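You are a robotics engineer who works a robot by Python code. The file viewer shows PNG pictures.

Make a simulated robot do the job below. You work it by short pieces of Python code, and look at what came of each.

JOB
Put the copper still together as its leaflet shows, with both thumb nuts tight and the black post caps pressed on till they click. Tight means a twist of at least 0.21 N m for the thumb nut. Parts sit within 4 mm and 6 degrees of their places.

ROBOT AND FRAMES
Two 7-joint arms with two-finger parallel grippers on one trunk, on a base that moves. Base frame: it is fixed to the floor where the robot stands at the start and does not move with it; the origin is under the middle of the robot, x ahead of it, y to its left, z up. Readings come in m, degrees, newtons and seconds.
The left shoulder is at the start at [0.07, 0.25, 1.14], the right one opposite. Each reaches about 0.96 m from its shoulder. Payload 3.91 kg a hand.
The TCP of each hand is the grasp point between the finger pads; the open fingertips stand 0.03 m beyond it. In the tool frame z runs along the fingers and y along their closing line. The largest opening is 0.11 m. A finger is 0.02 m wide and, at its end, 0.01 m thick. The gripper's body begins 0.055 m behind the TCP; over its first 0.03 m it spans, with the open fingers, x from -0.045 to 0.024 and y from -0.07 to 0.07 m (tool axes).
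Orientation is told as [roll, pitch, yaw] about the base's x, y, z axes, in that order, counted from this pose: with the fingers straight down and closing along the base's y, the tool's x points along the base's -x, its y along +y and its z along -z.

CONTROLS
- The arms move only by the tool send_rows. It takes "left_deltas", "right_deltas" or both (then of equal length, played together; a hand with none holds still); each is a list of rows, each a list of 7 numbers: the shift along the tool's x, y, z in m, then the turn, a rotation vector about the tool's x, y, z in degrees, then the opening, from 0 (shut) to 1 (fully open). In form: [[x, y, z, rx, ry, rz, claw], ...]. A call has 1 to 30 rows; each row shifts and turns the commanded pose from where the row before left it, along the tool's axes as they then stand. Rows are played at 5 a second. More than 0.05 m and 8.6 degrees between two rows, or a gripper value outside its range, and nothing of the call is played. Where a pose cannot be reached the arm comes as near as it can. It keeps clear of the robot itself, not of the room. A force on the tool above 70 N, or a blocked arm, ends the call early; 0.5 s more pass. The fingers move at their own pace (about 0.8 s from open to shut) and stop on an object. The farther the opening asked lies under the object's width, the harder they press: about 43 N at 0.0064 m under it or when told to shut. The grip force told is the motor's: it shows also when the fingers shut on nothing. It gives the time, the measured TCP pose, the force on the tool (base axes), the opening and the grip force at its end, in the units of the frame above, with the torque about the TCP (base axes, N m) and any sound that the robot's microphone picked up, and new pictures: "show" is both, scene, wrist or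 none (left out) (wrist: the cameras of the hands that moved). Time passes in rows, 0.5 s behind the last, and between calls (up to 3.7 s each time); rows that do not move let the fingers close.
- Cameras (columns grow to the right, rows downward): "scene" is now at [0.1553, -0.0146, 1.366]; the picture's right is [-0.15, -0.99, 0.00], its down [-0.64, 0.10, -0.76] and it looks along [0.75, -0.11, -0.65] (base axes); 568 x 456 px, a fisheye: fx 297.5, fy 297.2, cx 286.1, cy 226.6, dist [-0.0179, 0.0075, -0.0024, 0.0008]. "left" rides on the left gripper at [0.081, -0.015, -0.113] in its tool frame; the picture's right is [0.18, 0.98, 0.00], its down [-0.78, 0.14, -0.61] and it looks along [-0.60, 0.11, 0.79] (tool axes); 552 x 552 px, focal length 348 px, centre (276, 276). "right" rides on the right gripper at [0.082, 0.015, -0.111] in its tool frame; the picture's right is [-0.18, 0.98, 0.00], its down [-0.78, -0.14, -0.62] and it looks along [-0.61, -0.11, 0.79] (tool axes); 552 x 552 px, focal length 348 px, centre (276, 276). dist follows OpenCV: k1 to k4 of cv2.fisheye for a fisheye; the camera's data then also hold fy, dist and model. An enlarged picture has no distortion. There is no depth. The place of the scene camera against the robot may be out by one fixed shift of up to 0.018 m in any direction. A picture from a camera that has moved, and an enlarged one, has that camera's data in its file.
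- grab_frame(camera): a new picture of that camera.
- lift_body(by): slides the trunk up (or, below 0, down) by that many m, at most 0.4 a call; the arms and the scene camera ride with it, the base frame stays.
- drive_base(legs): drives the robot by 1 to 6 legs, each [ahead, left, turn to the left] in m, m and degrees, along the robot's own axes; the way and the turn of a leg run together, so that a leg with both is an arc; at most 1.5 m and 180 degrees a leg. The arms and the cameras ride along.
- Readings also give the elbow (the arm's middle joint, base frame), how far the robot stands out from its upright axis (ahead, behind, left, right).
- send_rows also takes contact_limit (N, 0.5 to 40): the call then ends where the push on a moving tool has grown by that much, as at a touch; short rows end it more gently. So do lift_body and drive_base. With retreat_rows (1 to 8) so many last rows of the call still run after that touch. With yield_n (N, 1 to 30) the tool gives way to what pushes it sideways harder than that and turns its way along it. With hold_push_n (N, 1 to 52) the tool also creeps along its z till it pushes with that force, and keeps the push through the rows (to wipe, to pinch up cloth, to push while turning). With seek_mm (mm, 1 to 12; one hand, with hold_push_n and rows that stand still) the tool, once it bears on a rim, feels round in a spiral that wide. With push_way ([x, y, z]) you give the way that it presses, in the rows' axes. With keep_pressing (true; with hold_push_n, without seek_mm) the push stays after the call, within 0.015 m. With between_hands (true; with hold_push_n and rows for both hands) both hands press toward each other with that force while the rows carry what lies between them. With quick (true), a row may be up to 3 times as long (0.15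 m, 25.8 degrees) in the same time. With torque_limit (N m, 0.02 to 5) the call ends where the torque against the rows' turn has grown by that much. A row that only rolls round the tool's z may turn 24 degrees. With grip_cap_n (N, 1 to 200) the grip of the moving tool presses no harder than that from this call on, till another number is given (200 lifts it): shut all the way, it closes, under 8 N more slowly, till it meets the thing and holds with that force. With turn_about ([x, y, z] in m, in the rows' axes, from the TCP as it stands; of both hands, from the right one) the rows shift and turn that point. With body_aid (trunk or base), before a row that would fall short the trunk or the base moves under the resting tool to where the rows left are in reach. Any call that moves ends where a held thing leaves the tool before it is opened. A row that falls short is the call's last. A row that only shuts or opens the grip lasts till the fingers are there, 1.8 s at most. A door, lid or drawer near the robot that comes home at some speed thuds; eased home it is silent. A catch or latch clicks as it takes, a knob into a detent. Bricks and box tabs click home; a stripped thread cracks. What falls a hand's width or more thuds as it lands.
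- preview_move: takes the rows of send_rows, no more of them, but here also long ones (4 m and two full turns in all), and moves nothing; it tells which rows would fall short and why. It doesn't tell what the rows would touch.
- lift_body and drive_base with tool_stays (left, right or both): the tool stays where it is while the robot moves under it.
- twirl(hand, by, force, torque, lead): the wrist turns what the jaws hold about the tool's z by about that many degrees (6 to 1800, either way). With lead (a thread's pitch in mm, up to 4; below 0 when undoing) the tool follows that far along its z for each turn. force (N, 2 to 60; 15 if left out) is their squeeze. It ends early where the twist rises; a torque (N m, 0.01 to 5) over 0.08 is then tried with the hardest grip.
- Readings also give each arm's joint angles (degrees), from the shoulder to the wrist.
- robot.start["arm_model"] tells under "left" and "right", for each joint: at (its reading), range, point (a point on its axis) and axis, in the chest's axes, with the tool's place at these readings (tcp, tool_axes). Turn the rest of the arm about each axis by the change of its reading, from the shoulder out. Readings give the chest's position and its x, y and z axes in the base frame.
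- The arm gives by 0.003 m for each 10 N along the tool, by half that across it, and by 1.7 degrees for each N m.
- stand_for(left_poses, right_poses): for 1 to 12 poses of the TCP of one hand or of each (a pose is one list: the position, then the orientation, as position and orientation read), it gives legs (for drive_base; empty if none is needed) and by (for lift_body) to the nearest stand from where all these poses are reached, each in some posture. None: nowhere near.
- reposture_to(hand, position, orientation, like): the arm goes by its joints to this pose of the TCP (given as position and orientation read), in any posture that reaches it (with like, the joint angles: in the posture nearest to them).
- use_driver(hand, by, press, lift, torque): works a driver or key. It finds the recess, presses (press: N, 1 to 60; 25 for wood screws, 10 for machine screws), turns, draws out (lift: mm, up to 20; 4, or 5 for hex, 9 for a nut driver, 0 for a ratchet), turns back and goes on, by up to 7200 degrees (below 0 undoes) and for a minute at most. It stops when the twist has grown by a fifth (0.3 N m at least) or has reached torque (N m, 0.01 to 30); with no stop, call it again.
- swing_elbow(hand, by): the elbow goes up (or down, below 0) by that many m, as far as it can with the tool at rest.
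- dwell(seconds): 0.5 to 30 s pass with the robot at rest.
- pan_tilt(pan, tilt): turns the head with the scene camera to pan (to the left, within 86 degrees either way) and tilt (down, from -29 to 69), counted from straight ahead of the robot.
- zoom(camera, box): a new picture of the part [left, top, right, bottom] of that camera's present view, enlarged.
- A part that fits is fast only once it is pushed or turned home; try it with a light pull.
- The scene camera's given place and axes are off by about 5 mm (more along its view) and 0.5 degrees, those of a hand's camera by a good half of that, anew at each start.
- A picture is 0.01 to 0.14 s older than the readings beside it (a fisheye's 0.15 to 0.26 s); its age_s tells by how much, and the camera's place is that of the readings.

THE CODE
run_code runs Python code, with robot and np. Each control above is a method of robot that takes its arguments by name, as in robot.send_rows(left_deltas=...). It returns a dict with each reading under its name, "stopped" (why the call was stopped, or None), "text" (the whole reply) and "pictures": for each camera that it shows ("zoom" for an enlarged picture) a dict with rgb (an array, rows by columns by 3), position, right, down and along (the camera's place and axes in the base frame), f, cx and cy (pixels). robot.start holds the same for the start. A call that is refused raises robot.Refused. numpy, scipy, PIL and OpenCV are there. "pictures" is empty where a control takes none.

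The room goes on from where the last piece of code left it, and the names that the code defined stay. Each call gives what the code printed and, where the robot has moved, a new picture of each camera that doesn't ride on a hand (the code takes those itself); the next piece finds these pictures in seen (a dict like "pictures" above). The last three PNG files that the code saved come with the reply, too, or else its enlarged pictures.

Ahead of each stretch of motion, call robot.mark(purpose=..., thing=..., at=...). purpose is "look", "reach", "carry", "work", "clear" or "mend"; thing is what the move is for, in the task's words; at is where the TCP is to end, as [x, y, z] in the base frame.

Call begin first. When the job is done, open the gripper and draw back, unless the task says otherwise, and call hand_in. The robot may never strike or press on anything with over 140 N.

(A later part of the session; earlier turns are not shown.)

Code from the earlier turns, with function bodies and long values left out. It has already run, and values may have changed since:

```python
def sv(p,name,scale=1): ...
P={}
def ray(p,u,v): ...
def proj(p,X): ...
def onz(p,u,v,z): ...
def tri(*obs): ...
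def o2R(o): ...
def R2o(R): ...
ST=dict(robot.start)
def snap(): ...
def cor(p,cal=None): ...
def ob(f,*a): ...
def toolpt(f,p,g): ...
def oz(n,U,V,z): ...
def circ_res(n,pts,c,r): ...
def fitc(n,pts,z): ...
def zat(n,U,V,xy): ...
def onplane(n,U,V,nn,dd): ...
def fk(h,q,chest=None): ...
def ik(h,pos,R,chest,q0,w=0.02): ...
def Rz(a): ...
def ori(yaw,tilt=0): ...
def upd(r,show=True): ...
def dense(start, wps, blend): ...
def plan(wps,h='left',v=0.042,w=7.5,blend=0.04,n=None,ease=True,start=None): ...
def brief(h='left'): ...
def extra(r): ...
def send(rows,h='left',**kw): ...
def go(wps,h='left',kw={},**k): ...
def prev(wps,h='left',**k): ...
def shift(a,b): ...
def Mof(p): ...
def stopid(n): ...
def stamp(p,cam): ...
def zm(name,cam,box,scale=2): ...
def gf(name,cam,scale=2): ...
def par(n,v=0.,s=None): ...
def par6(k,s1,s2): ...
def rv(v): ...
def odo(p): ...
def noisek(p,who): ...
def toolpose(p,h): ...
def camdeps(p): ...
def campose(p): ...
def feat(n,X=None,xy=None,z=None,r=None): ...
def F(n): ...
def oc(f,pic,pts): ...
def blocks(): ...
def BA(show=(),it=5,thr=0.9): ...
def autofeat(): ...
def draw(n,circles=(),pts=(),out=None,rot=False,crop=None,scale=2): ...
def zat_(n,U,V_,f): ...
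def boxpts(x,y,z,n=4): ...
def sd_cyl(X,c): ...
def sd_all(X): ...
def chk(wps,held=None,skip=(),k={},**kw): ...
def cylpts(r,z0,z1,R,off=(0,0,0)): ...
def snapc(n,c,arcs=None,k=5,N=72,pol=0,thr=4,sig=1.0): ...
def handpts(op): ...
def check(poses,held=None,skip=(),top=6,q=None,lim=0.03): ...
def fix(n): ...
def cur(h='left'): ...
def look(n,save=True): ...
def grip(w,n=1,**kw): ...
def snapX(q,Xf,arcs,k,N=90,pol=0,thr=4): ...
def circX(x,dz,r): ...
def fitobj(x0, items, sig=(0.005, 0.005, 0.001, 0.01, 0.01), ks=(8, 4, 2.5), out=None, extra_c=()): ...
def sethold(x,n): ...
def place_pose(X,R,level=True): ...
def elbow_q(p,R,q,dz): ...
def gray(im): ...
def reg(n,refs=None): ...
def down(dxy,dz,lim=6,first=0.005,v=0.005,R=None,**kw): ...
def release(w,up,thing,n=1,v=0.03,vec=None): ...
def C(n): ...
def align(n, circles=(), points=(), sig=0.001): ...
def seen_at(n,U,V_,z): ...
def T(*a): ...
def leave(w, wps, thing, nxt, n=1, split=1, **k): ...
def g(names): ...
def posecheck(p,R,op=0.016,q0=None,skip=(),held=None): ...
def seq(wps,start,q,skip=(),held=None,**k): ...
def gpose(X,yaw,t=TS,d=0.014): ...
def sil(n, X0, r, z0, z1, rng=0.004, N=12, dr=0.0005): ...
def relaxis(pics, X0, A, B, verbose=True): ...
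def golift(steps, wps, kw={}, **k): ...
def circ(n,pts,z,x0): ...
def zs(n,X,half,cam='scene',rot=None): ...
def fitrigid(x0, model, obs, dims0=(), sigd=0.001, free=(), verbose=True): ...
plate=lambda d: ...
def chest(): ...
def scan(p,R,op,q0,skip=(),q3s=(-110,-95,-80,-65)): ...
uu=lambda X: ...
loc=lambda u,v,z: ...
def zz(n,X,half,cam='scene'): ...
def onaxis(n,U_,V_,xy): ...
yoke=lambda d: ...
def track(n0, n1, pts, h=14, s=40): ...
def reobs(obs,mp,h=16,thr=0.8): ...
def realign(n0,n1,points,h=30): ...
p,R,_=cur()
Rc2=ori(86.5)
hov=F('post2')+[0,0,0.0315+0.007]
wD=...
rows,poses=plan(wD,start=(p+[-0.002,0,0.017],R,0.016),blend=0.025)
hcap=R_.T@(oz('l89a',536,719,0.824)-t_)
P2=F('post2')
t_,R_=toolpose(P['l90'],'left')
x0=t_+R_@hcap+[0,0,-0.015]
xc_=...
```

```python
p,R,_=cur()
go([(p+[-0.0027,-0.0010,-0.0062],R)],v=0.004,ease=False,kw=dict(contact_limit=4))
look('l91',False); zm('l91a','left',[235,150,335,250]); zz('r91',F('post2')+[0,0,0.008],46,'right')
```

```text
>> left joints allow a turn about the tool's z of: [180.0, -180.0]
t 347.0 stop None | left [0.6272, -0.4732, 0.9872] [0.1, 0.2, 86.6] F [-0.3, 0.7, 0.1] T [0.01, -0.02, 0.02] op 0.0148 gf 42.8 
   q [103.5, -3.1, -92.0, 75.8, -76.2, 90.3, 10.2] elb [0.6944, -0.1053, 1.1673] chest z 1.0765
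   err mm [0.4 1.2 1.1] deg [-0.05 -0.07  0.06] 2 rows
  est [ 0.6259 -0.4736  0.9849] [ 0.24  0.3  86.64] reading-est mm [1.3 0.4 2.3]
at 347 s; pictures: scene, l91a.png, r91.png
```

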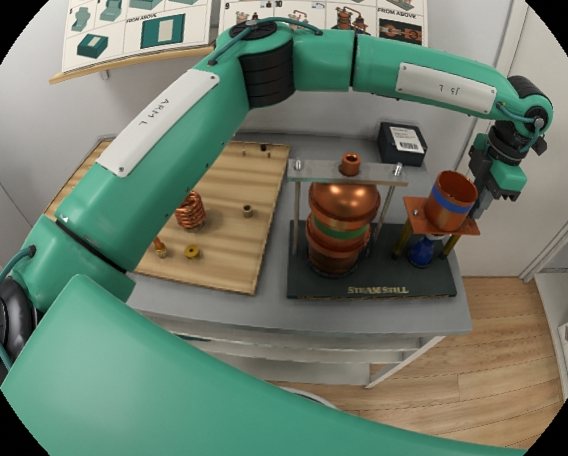

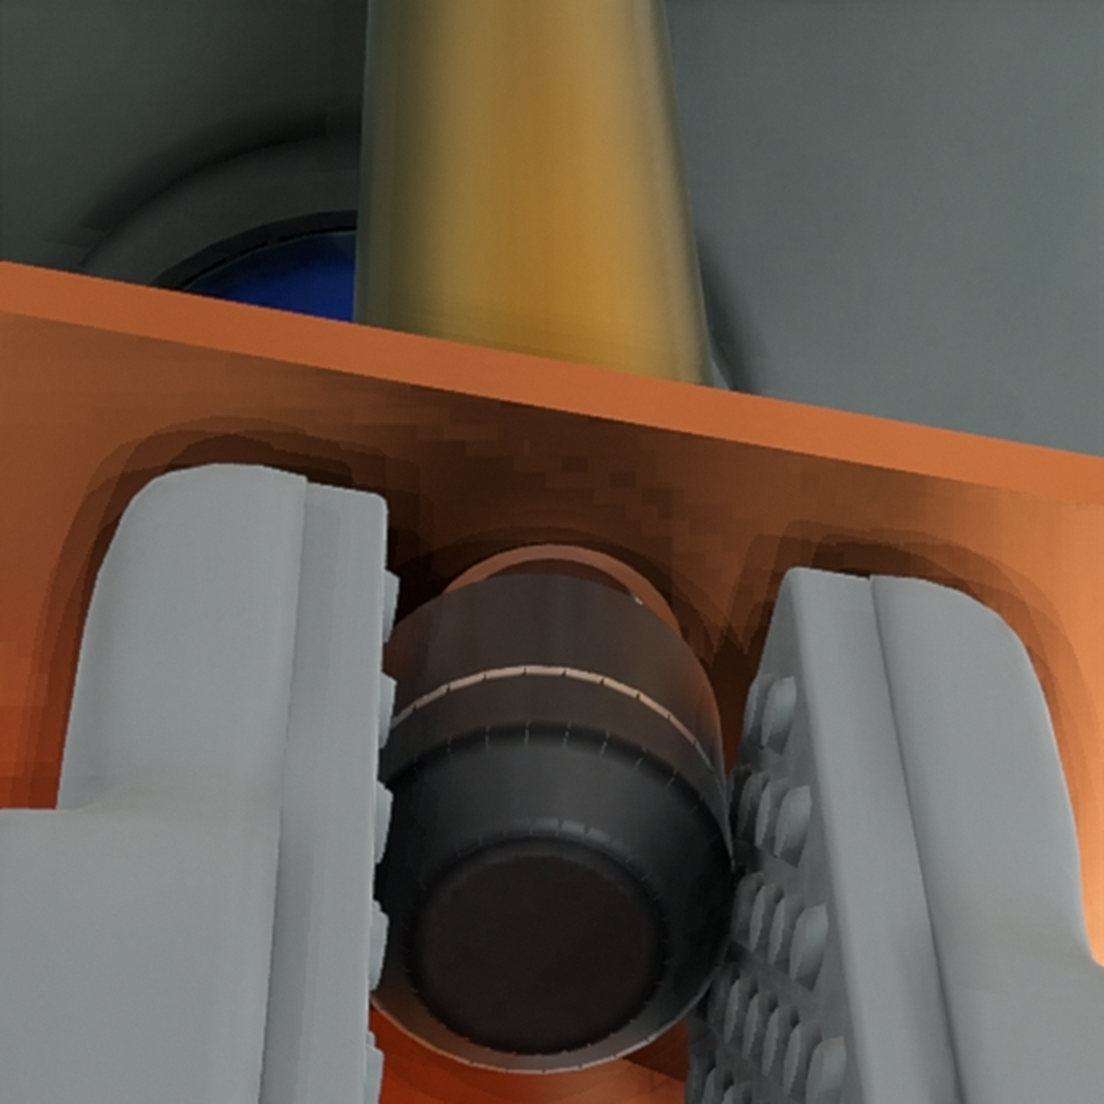

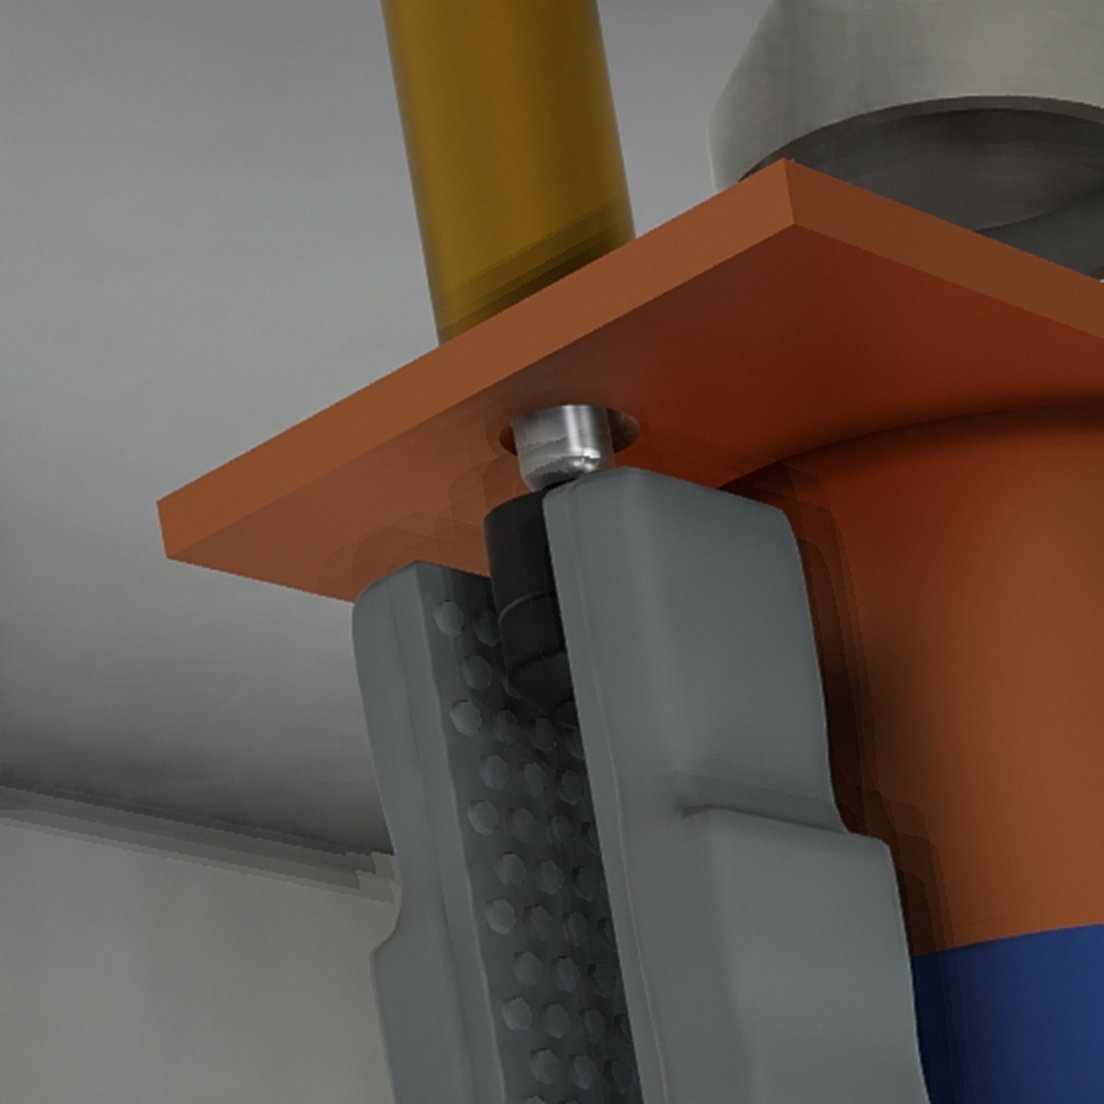

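```python
align('l90a',circles=[(np.r_[P2[:2],0.9455,0.004],[(503,560),(680,560)]),(np.r_[P2,0.0028],[(603,582),(640,598)])],sig=0.003)
hc=circ('l90a',[(456,590),(722,585),(590,464),(500,497),(680,497)],0.9442,[P2[0],P2[1],0.006]); hole=np.r_[hc[:2],0.9442,hc[2]]; print((hole[:2]-P2[:2])*1e3)
capL_=[('l90a',0,0.0079,[(533,574),(660,625),(420,612)],'pts'),('l90a',0.012,0.0079,[(734,895),(536,1071),(536,726)],'pts')]
xa=fitobj(x0,capL_+[('r90',0,0.0079,[(492,612),(550,588)],'pts'),('r90',0.008,0.0079,[(506,718),(555,687)],'pts')],sig=(0.005,0.005,0.005,0.002,0.002)); print((xa[:3]-P2)*1e3)
align('r91',points=[('post2',572,491)],sig=0.003)
align('l91a',circles=[(hole,[(553,544),(450,586),(660,600),(500,553),(610,558)])],sig=0.003)
xb=fitobj(x0+[-0.002,0,-0.008],[('l91a',*i[1:]) for i in capL_]+[('r91',0,0.0079,[(483,516),(540,490)],'pts'),('r91',0.008,0.0079,[(498,620),(548,591)],'pts')],sig=(0.005,0.005,0.005,0.002,0.002),extra_c=[hole]); print((xb[:3]-P2)*1e3)
```

```text
align l90a [ -1.    4.6 -10.1] rms 1.68
  circ l90a 0.9442 [ 0.6266 -0.4726  0.0057] [-0.  0.  0.  0. -0.]
[-0.0532  0.0876]
  fit [ 0.6298 -0.4723  0.9589] tilt [0.01 0.  ] sd [0.1 0.1 0.2] [0.1 0.1] n [3, 3, 2, 2] rms 3.91
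[3.1205 0.3126 9.8242]
  align r91 [-0.7  0.1 -1.1] rms 0.02
  align l91a [ 1.7 -0.1 -0.5] rms 0.15
  fit [ 0.6274 -0.4722  0.9515] tilt [-0.02 -0.01] sd [0.1 0.1 0.2] [0.1 0.1] n [3, 3, 2, 2] rms 2.0
[0.7863 0.4464 2.3787]
at 347 s; pictures: r90.png, l91a.png, r91.png
```

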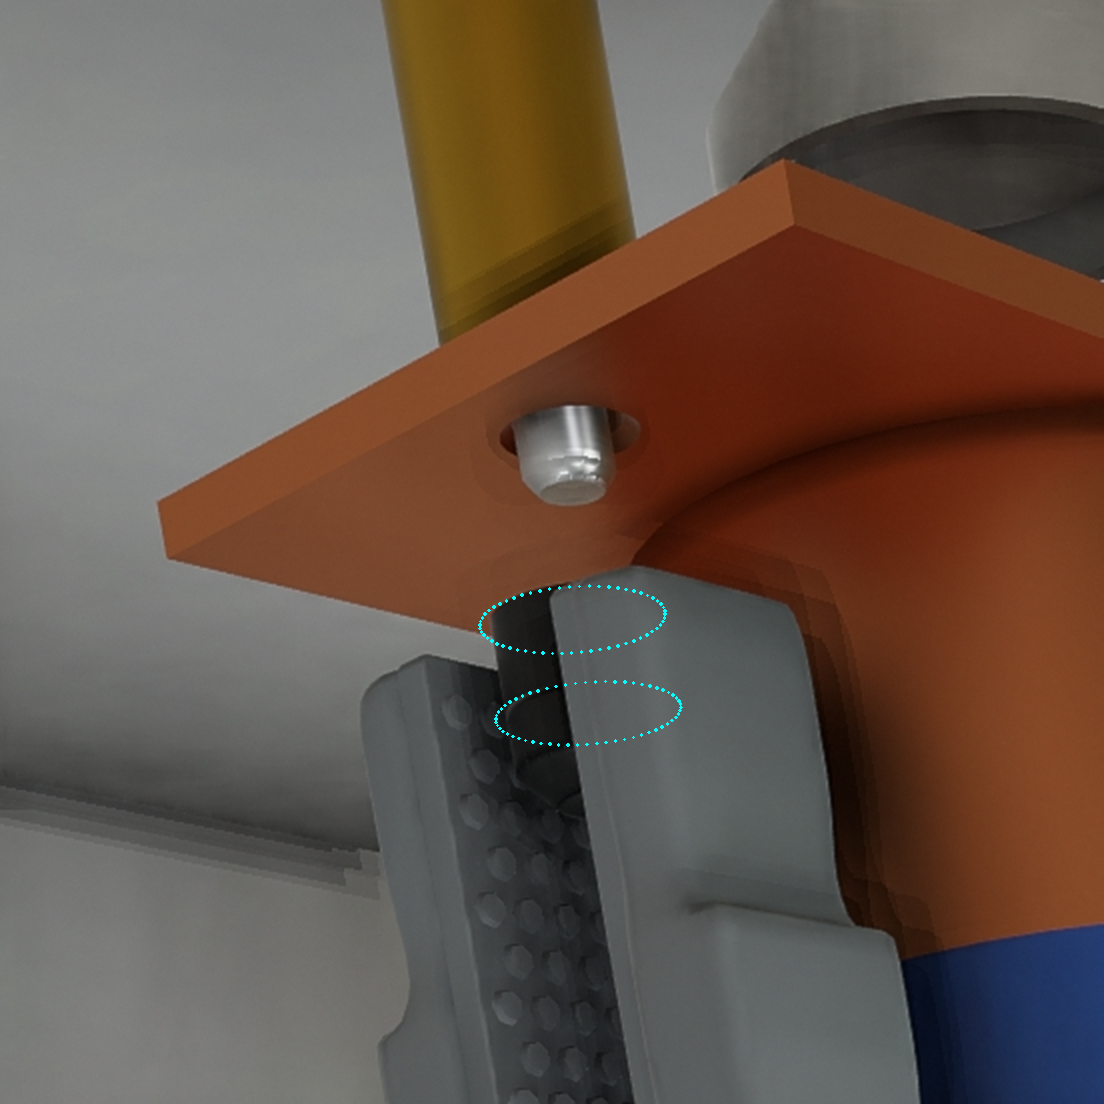

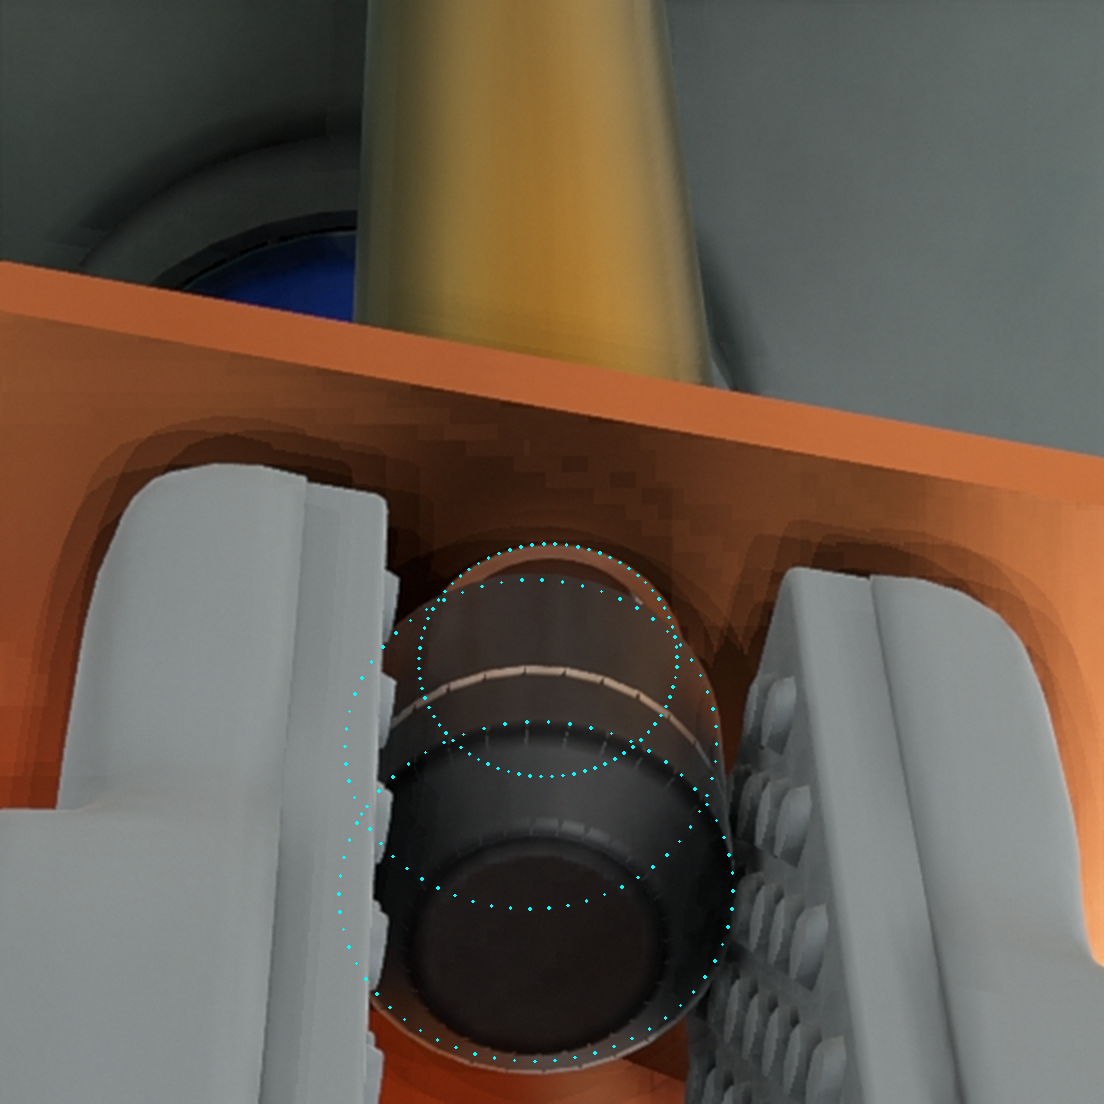

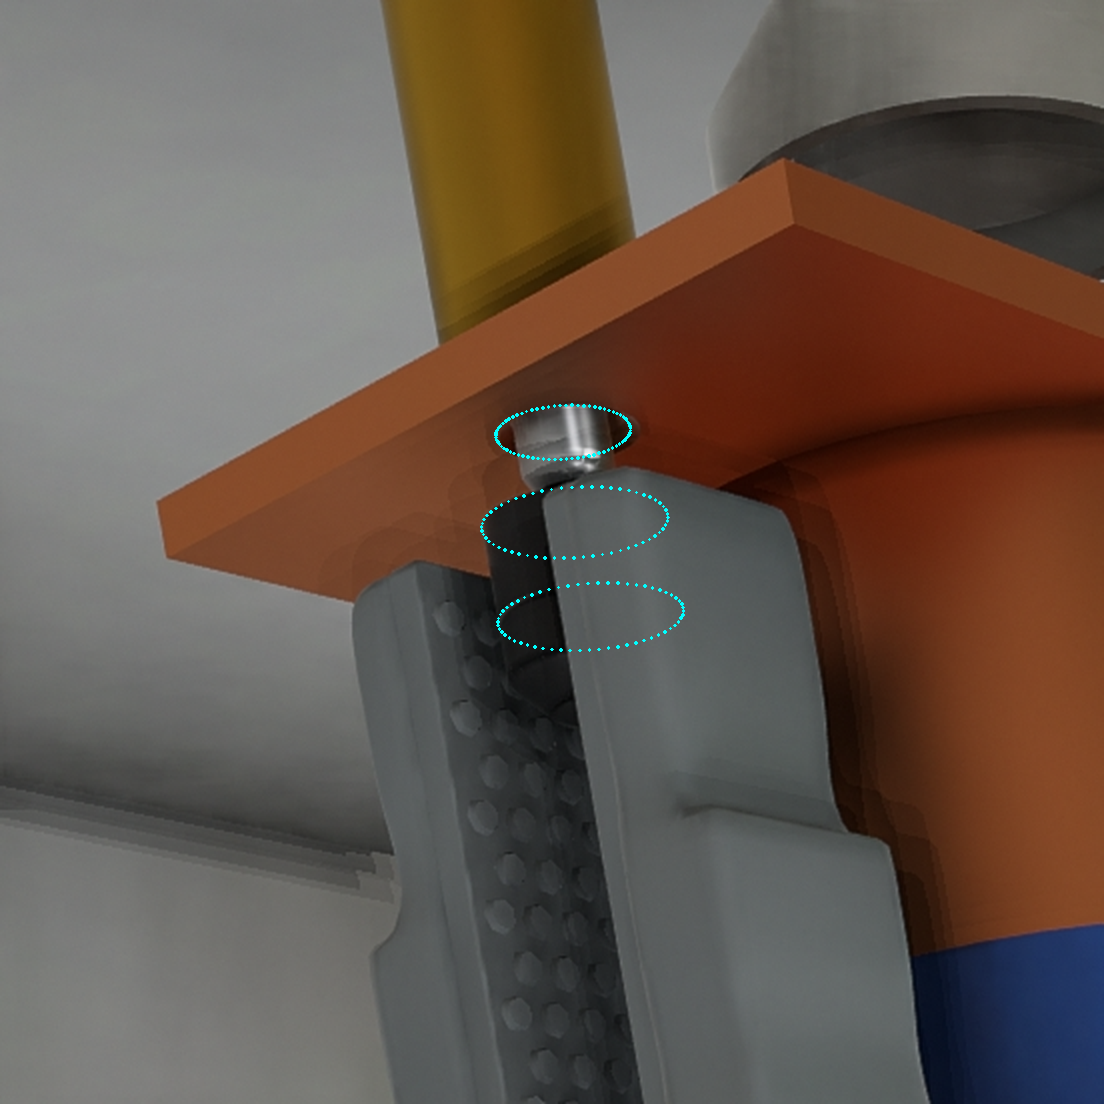

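```python
p0,R,_=cur()
r=down((-0.0008,-0.0006),0.010,lim=6,first=0.0008,v=0.002)
look('l92',False); print((cur()[0]-p0)*1e3); zm('l92a','left',[235,150,335,250]); zz('r92',F('post2')+[0,0,0.008],46,'right')
```

```text
>> left joints allow a turn about the tool's z of: [180.0, -180.0]
   >> stopped in row 6 (left hand): the force on the tool changed by as much as was asked; the commanded pose now lies on the row's line, as far along as the tool got
t 348.8 stop stopped in row 6 (left hand): the force on the tool changed by as much as was asked; the commanded pose now lies on the row's line, as far along as the tool got | left [0.6259, -0.4746, 0.9802] [0.0, 0.2, 86.6] F [1.6, -0.1, 1.5] T [-0.02, -0.04, -0.01] op 0.0148 gf 43.2 
   q [103.2, -3.3, -92.3, 75.8, -76.5, 89.9, 10.5] elb [0.6933, -0.1041, 1.1657] chest z 1.0765
   err mm [ 0.8 -0.4  5.3] deg [ 0.08 -0.25 -0.04] 6 rows
  est [ 0.6262 -0.4754  0.9798] [ 0.01  0.12 86.45] reading-est mm [-0.3  0.8  0.4]
[ 0.3519 -1.7485 -5.1163]
at 349 s; pictures: scene, l92a.png, r92.png
```

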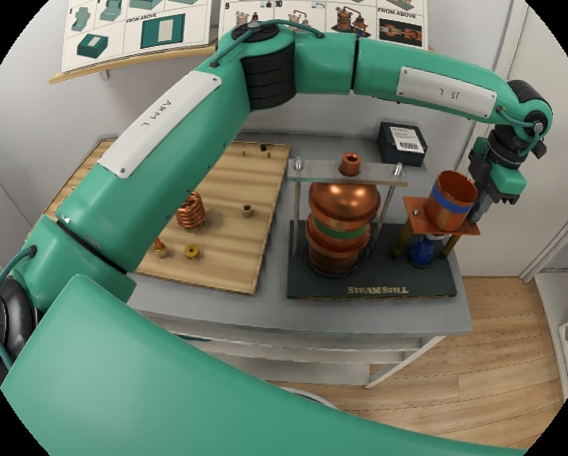

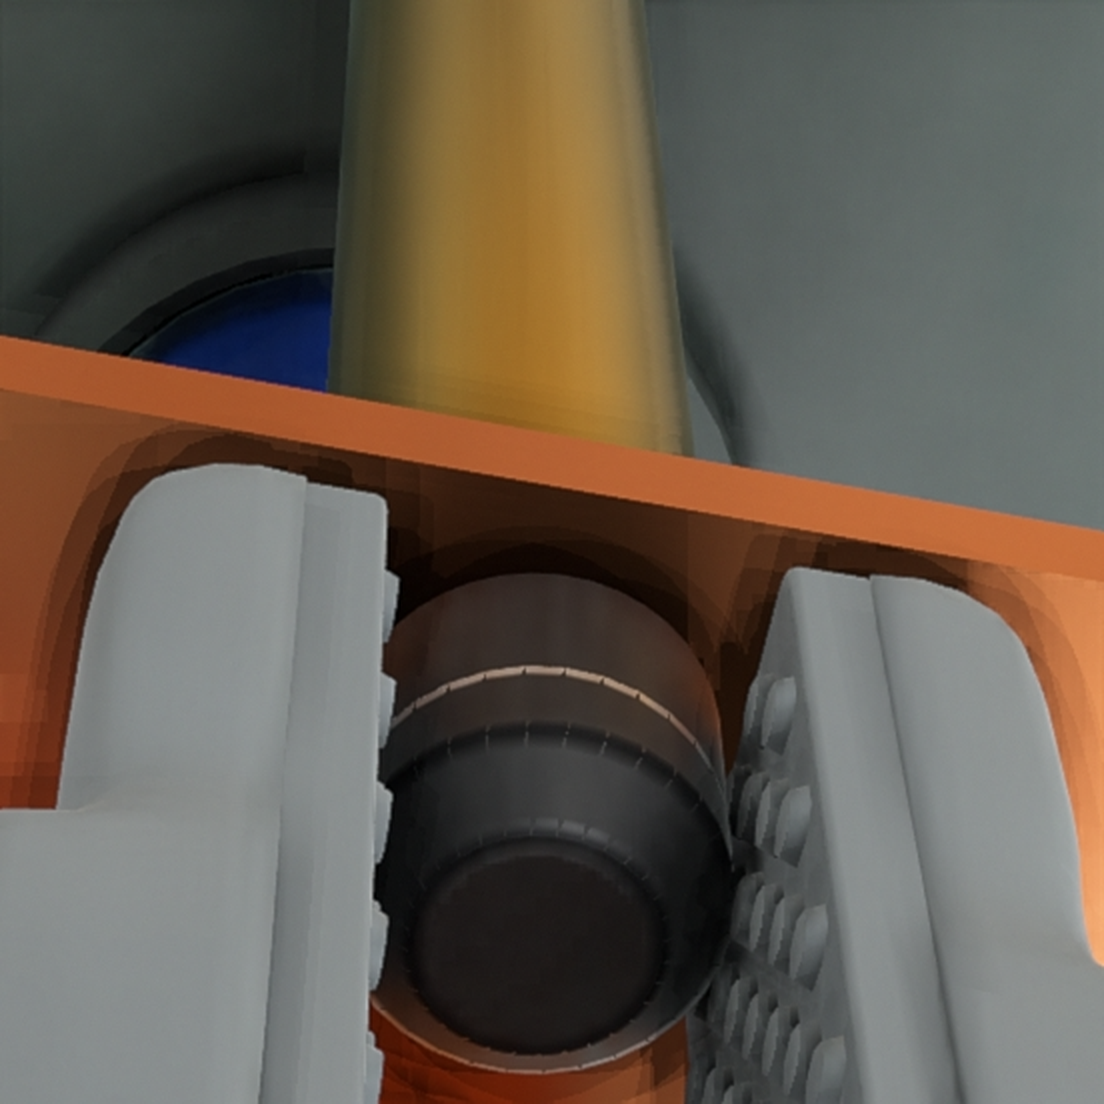

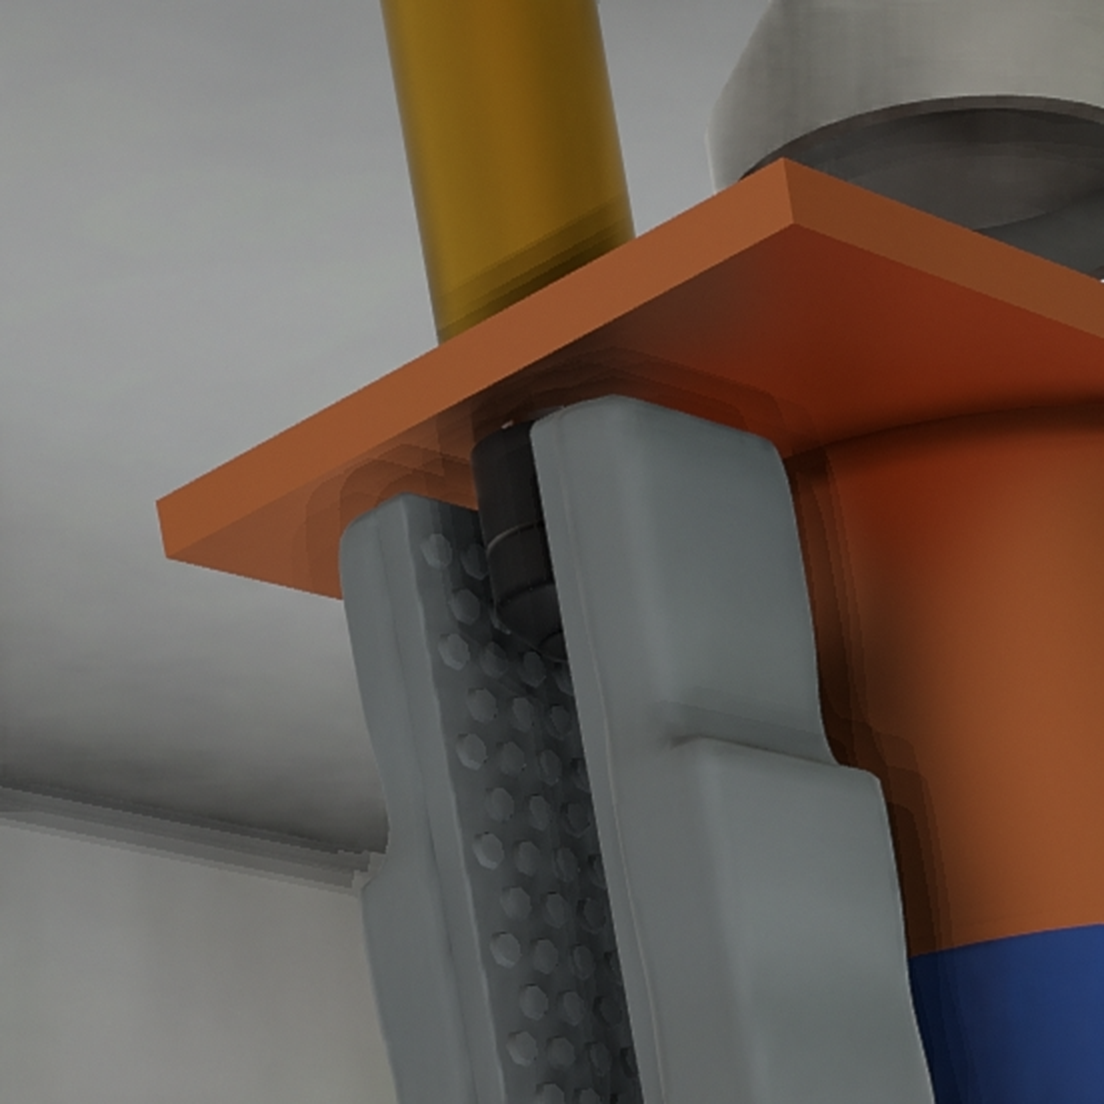

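```python
robot.mark(purpose='work',thing='black post cap',at=(F('post2')+[0,0,0.026]).tolist())
p0,R,_=cur()
r=send([[0,0,0,0,0,0,0]]*6,hold_push_n=25)
print([l for l in r['text'].split('\n') if 'ound' in l or 'click' in l or 'force' in l])
look('l93',False); print((cur()[0]-p0)*1e3); zm('l93a','left',[235,150,335,250]); zz('r93',F('post2')+[0,0,0.008],46,'right')
```

```text
>> left joints allow a turn about the tool's z of: [180.0, -180.0]
   >> heard: snap
t 350.2 stop None | left [0.6267, -0.4744, 0.9795] [0.0, 0.4, 86.5] F [2.1, 0.9, 24.5] T [0.13, -0.07, -0.06] op 0.0148 gf 43.0 
   q [103.0, -3.4, -92.5, 75.7, -76.9, 89.7, 10.3] elb [0.6931, -0.1068, 1.1624] chest z 1.0754
['left_contact_force: [2.1, 0.9, 24.5]', 'left_mean force: [2.12, 0.84, 19.74]', 'left_finger_force: 43.0', 'right_contact_force: [-0.7, 0.4, -0.5]', 'right_mean force: [0.17, -0.05, -0.26]', 'right_finger_force: 0.0']
  est [ 0.626  -0.4744  0.9781] [-0.14  0.3  86.62] reading-est mm [ 0.7 -0.   1.4]
[-0.1724  0.9963 -1.6922]
at 350 s; pictures: scene, l93a.png, r93.png
```

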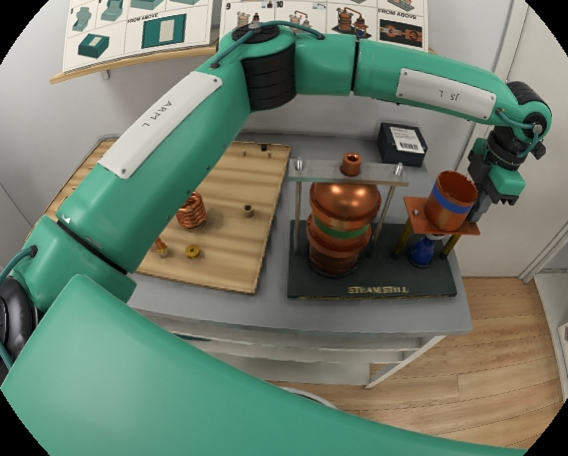

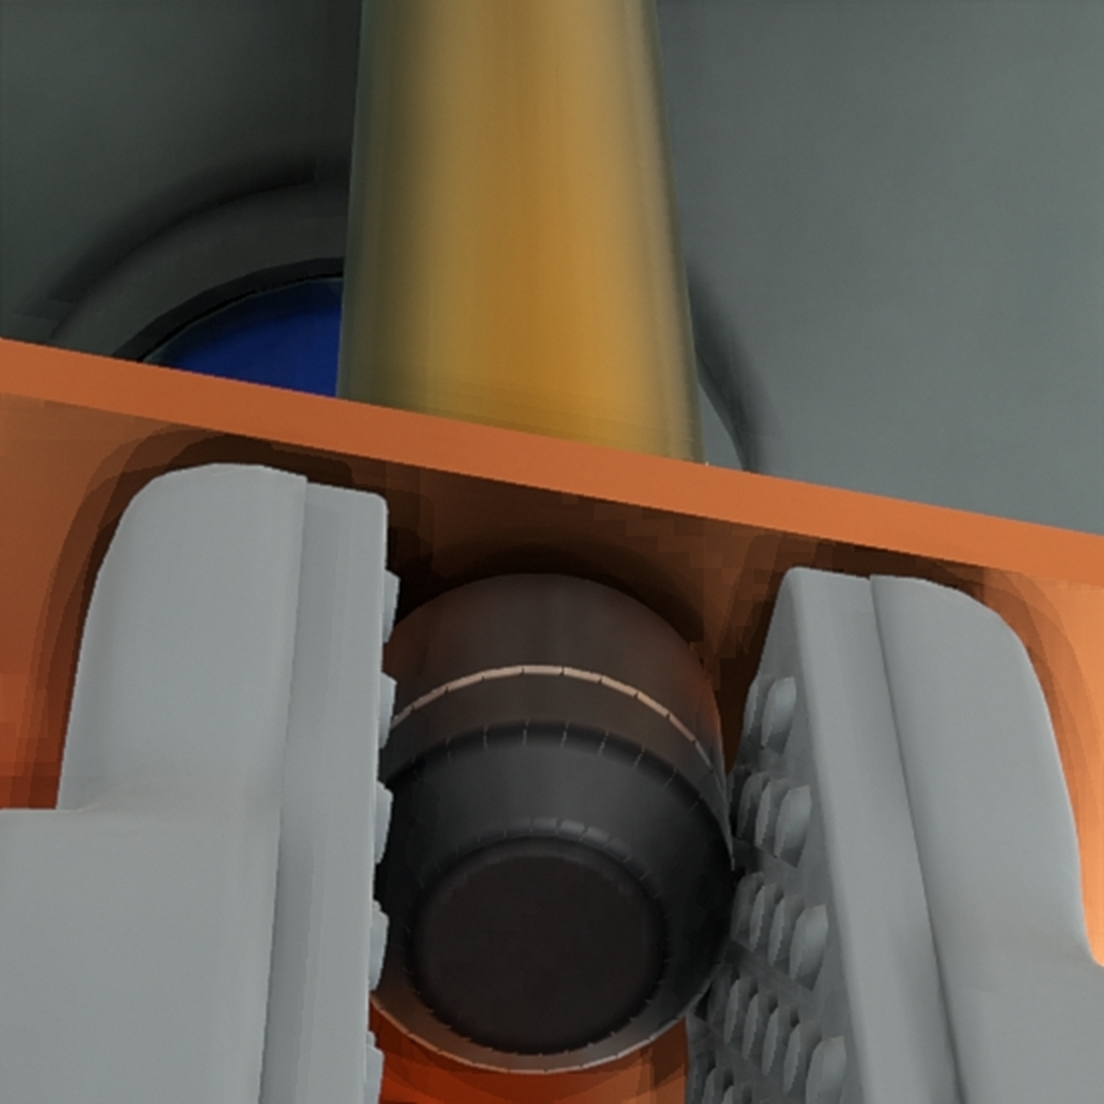

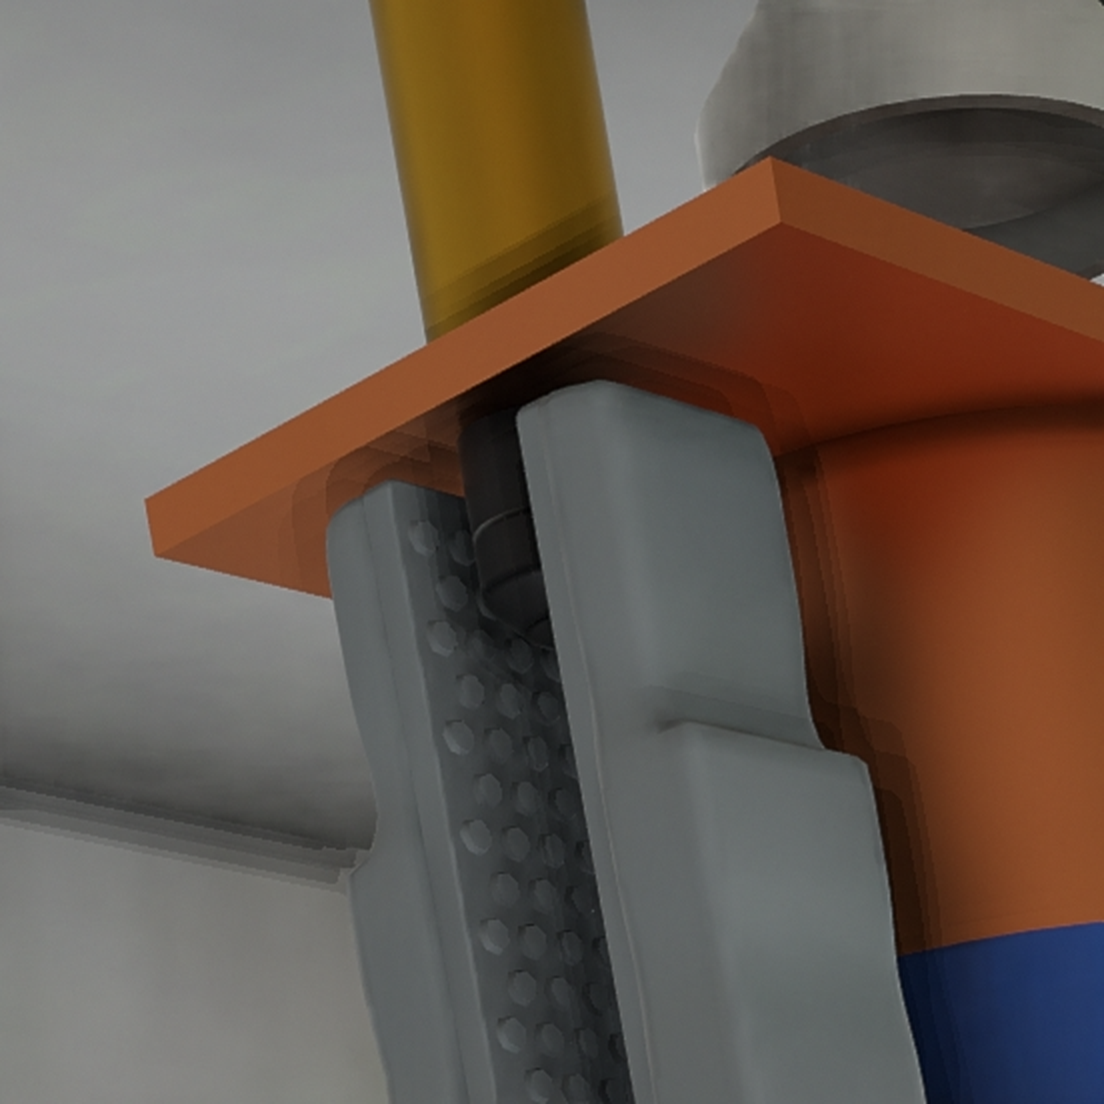

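```python
r=robot.dwell(seconds=0.5); upd(r,False); print(ST['left_contact_force'],ST.get('left_mean force'),ST['left_position'])
fz=ST['left_mean force'][2]
up=max(fz,0)*0.0003+0.0013
r=send([[0,0,-up/2,0,0,0,0]]*2+[[0,0,0,0,0,0,0]]*2); print(ST['left_mean force'])
zz('r94',F('post2')+[0,0,0.008],46,'right')
```

```text
[1.4, 2.1, 24.3] [1.74, 1.67, 24.52] [0.6267, -0.4743, 0.9795]
   >> left joints allow a turn about the tool's z of: [180.0, -180.0]
t 351.6 stop None | left [0.6268, -0.4744, 0.9795] [0.1, 0.3, 86.6] F [1.6, 1.0, 5.8] T [0.03, -0.04, 0.01] op 0.0148 gf 43.5 
   q [103.0, -3.3, -92.4, 75.8, -76.7, 89.9, 10.4] elb [0.6939, -0.1062, 1.1678] chest z 1.0763
[1.06, 1.79, 6.37]
at 352 s; pictures: scene, r94.png
```

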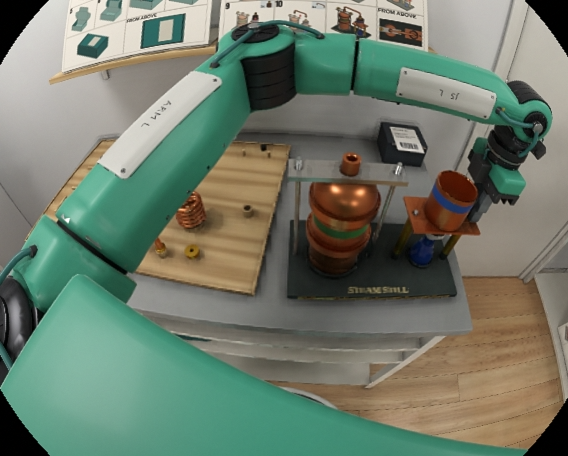

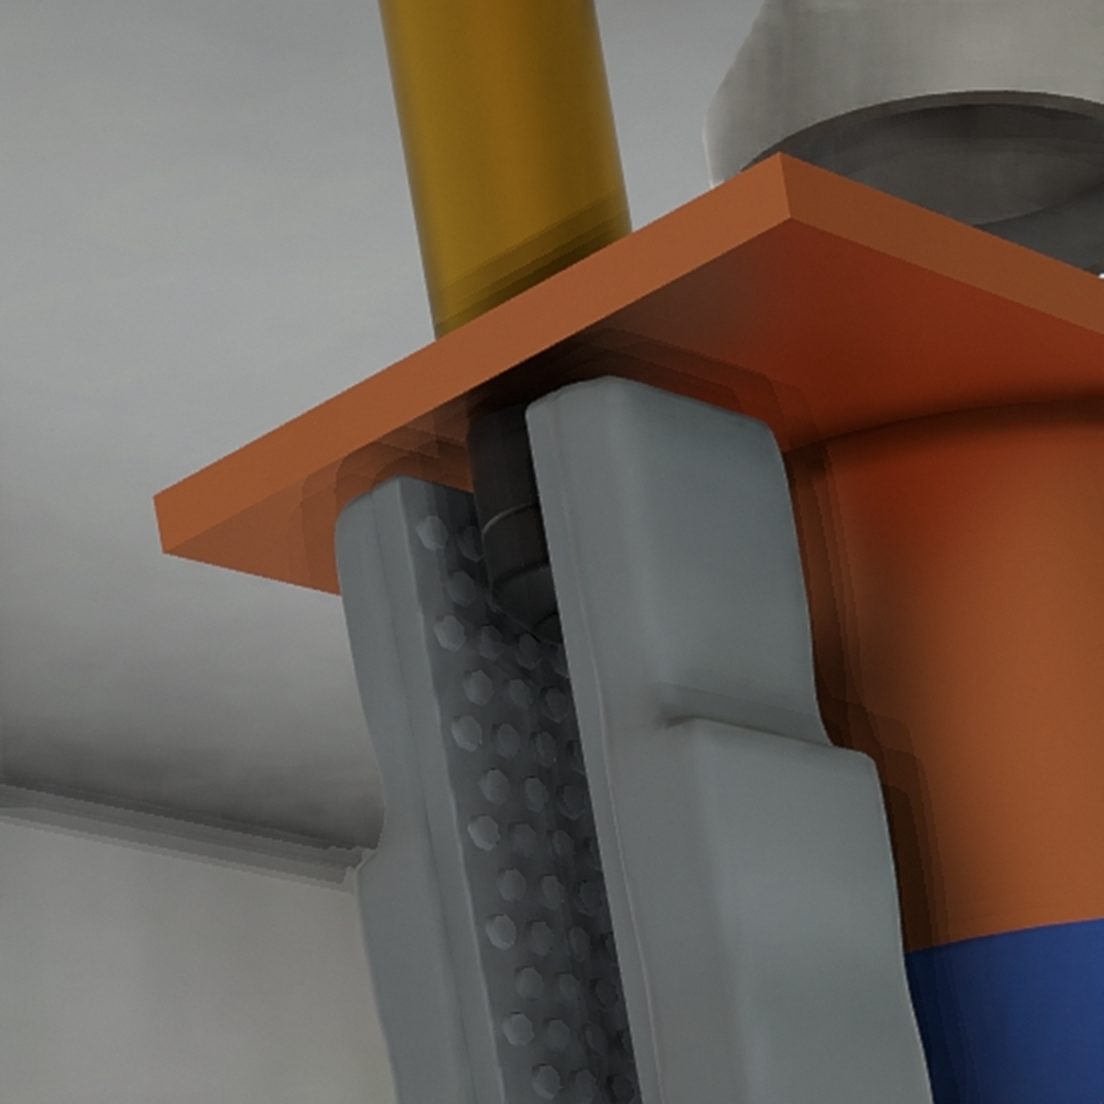

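```python
r=send([[0,0,-0.00225,0,0,0,0]]*2+[[0,0,0,0,0,0,0]]*2); print(ST['left_mean force'])
zz('r95',F('post2')+[0,0,0.008],46,'right')
```

```text
>> left joints allow a turn about the tool's z of: [180.0, -180.0]
t 352.5 stop None | left [0.6269, -0.4745, 0.9795] [0.3, 0.0, 86.6] F [-0.6, 1.5, -2.9] T [0.04, 0.02, -0.01] op 0.0148 gf 42.9 
   q [103.0, -3.3, -92.3, 75.8, -76.5, 90.0, 10.3] elb [0.6913, -0.1076, 1.1664] chest z 1.0763
[-1.39, 2.39, -3.03]
at 353 s; pictures: scene, r95.png
```

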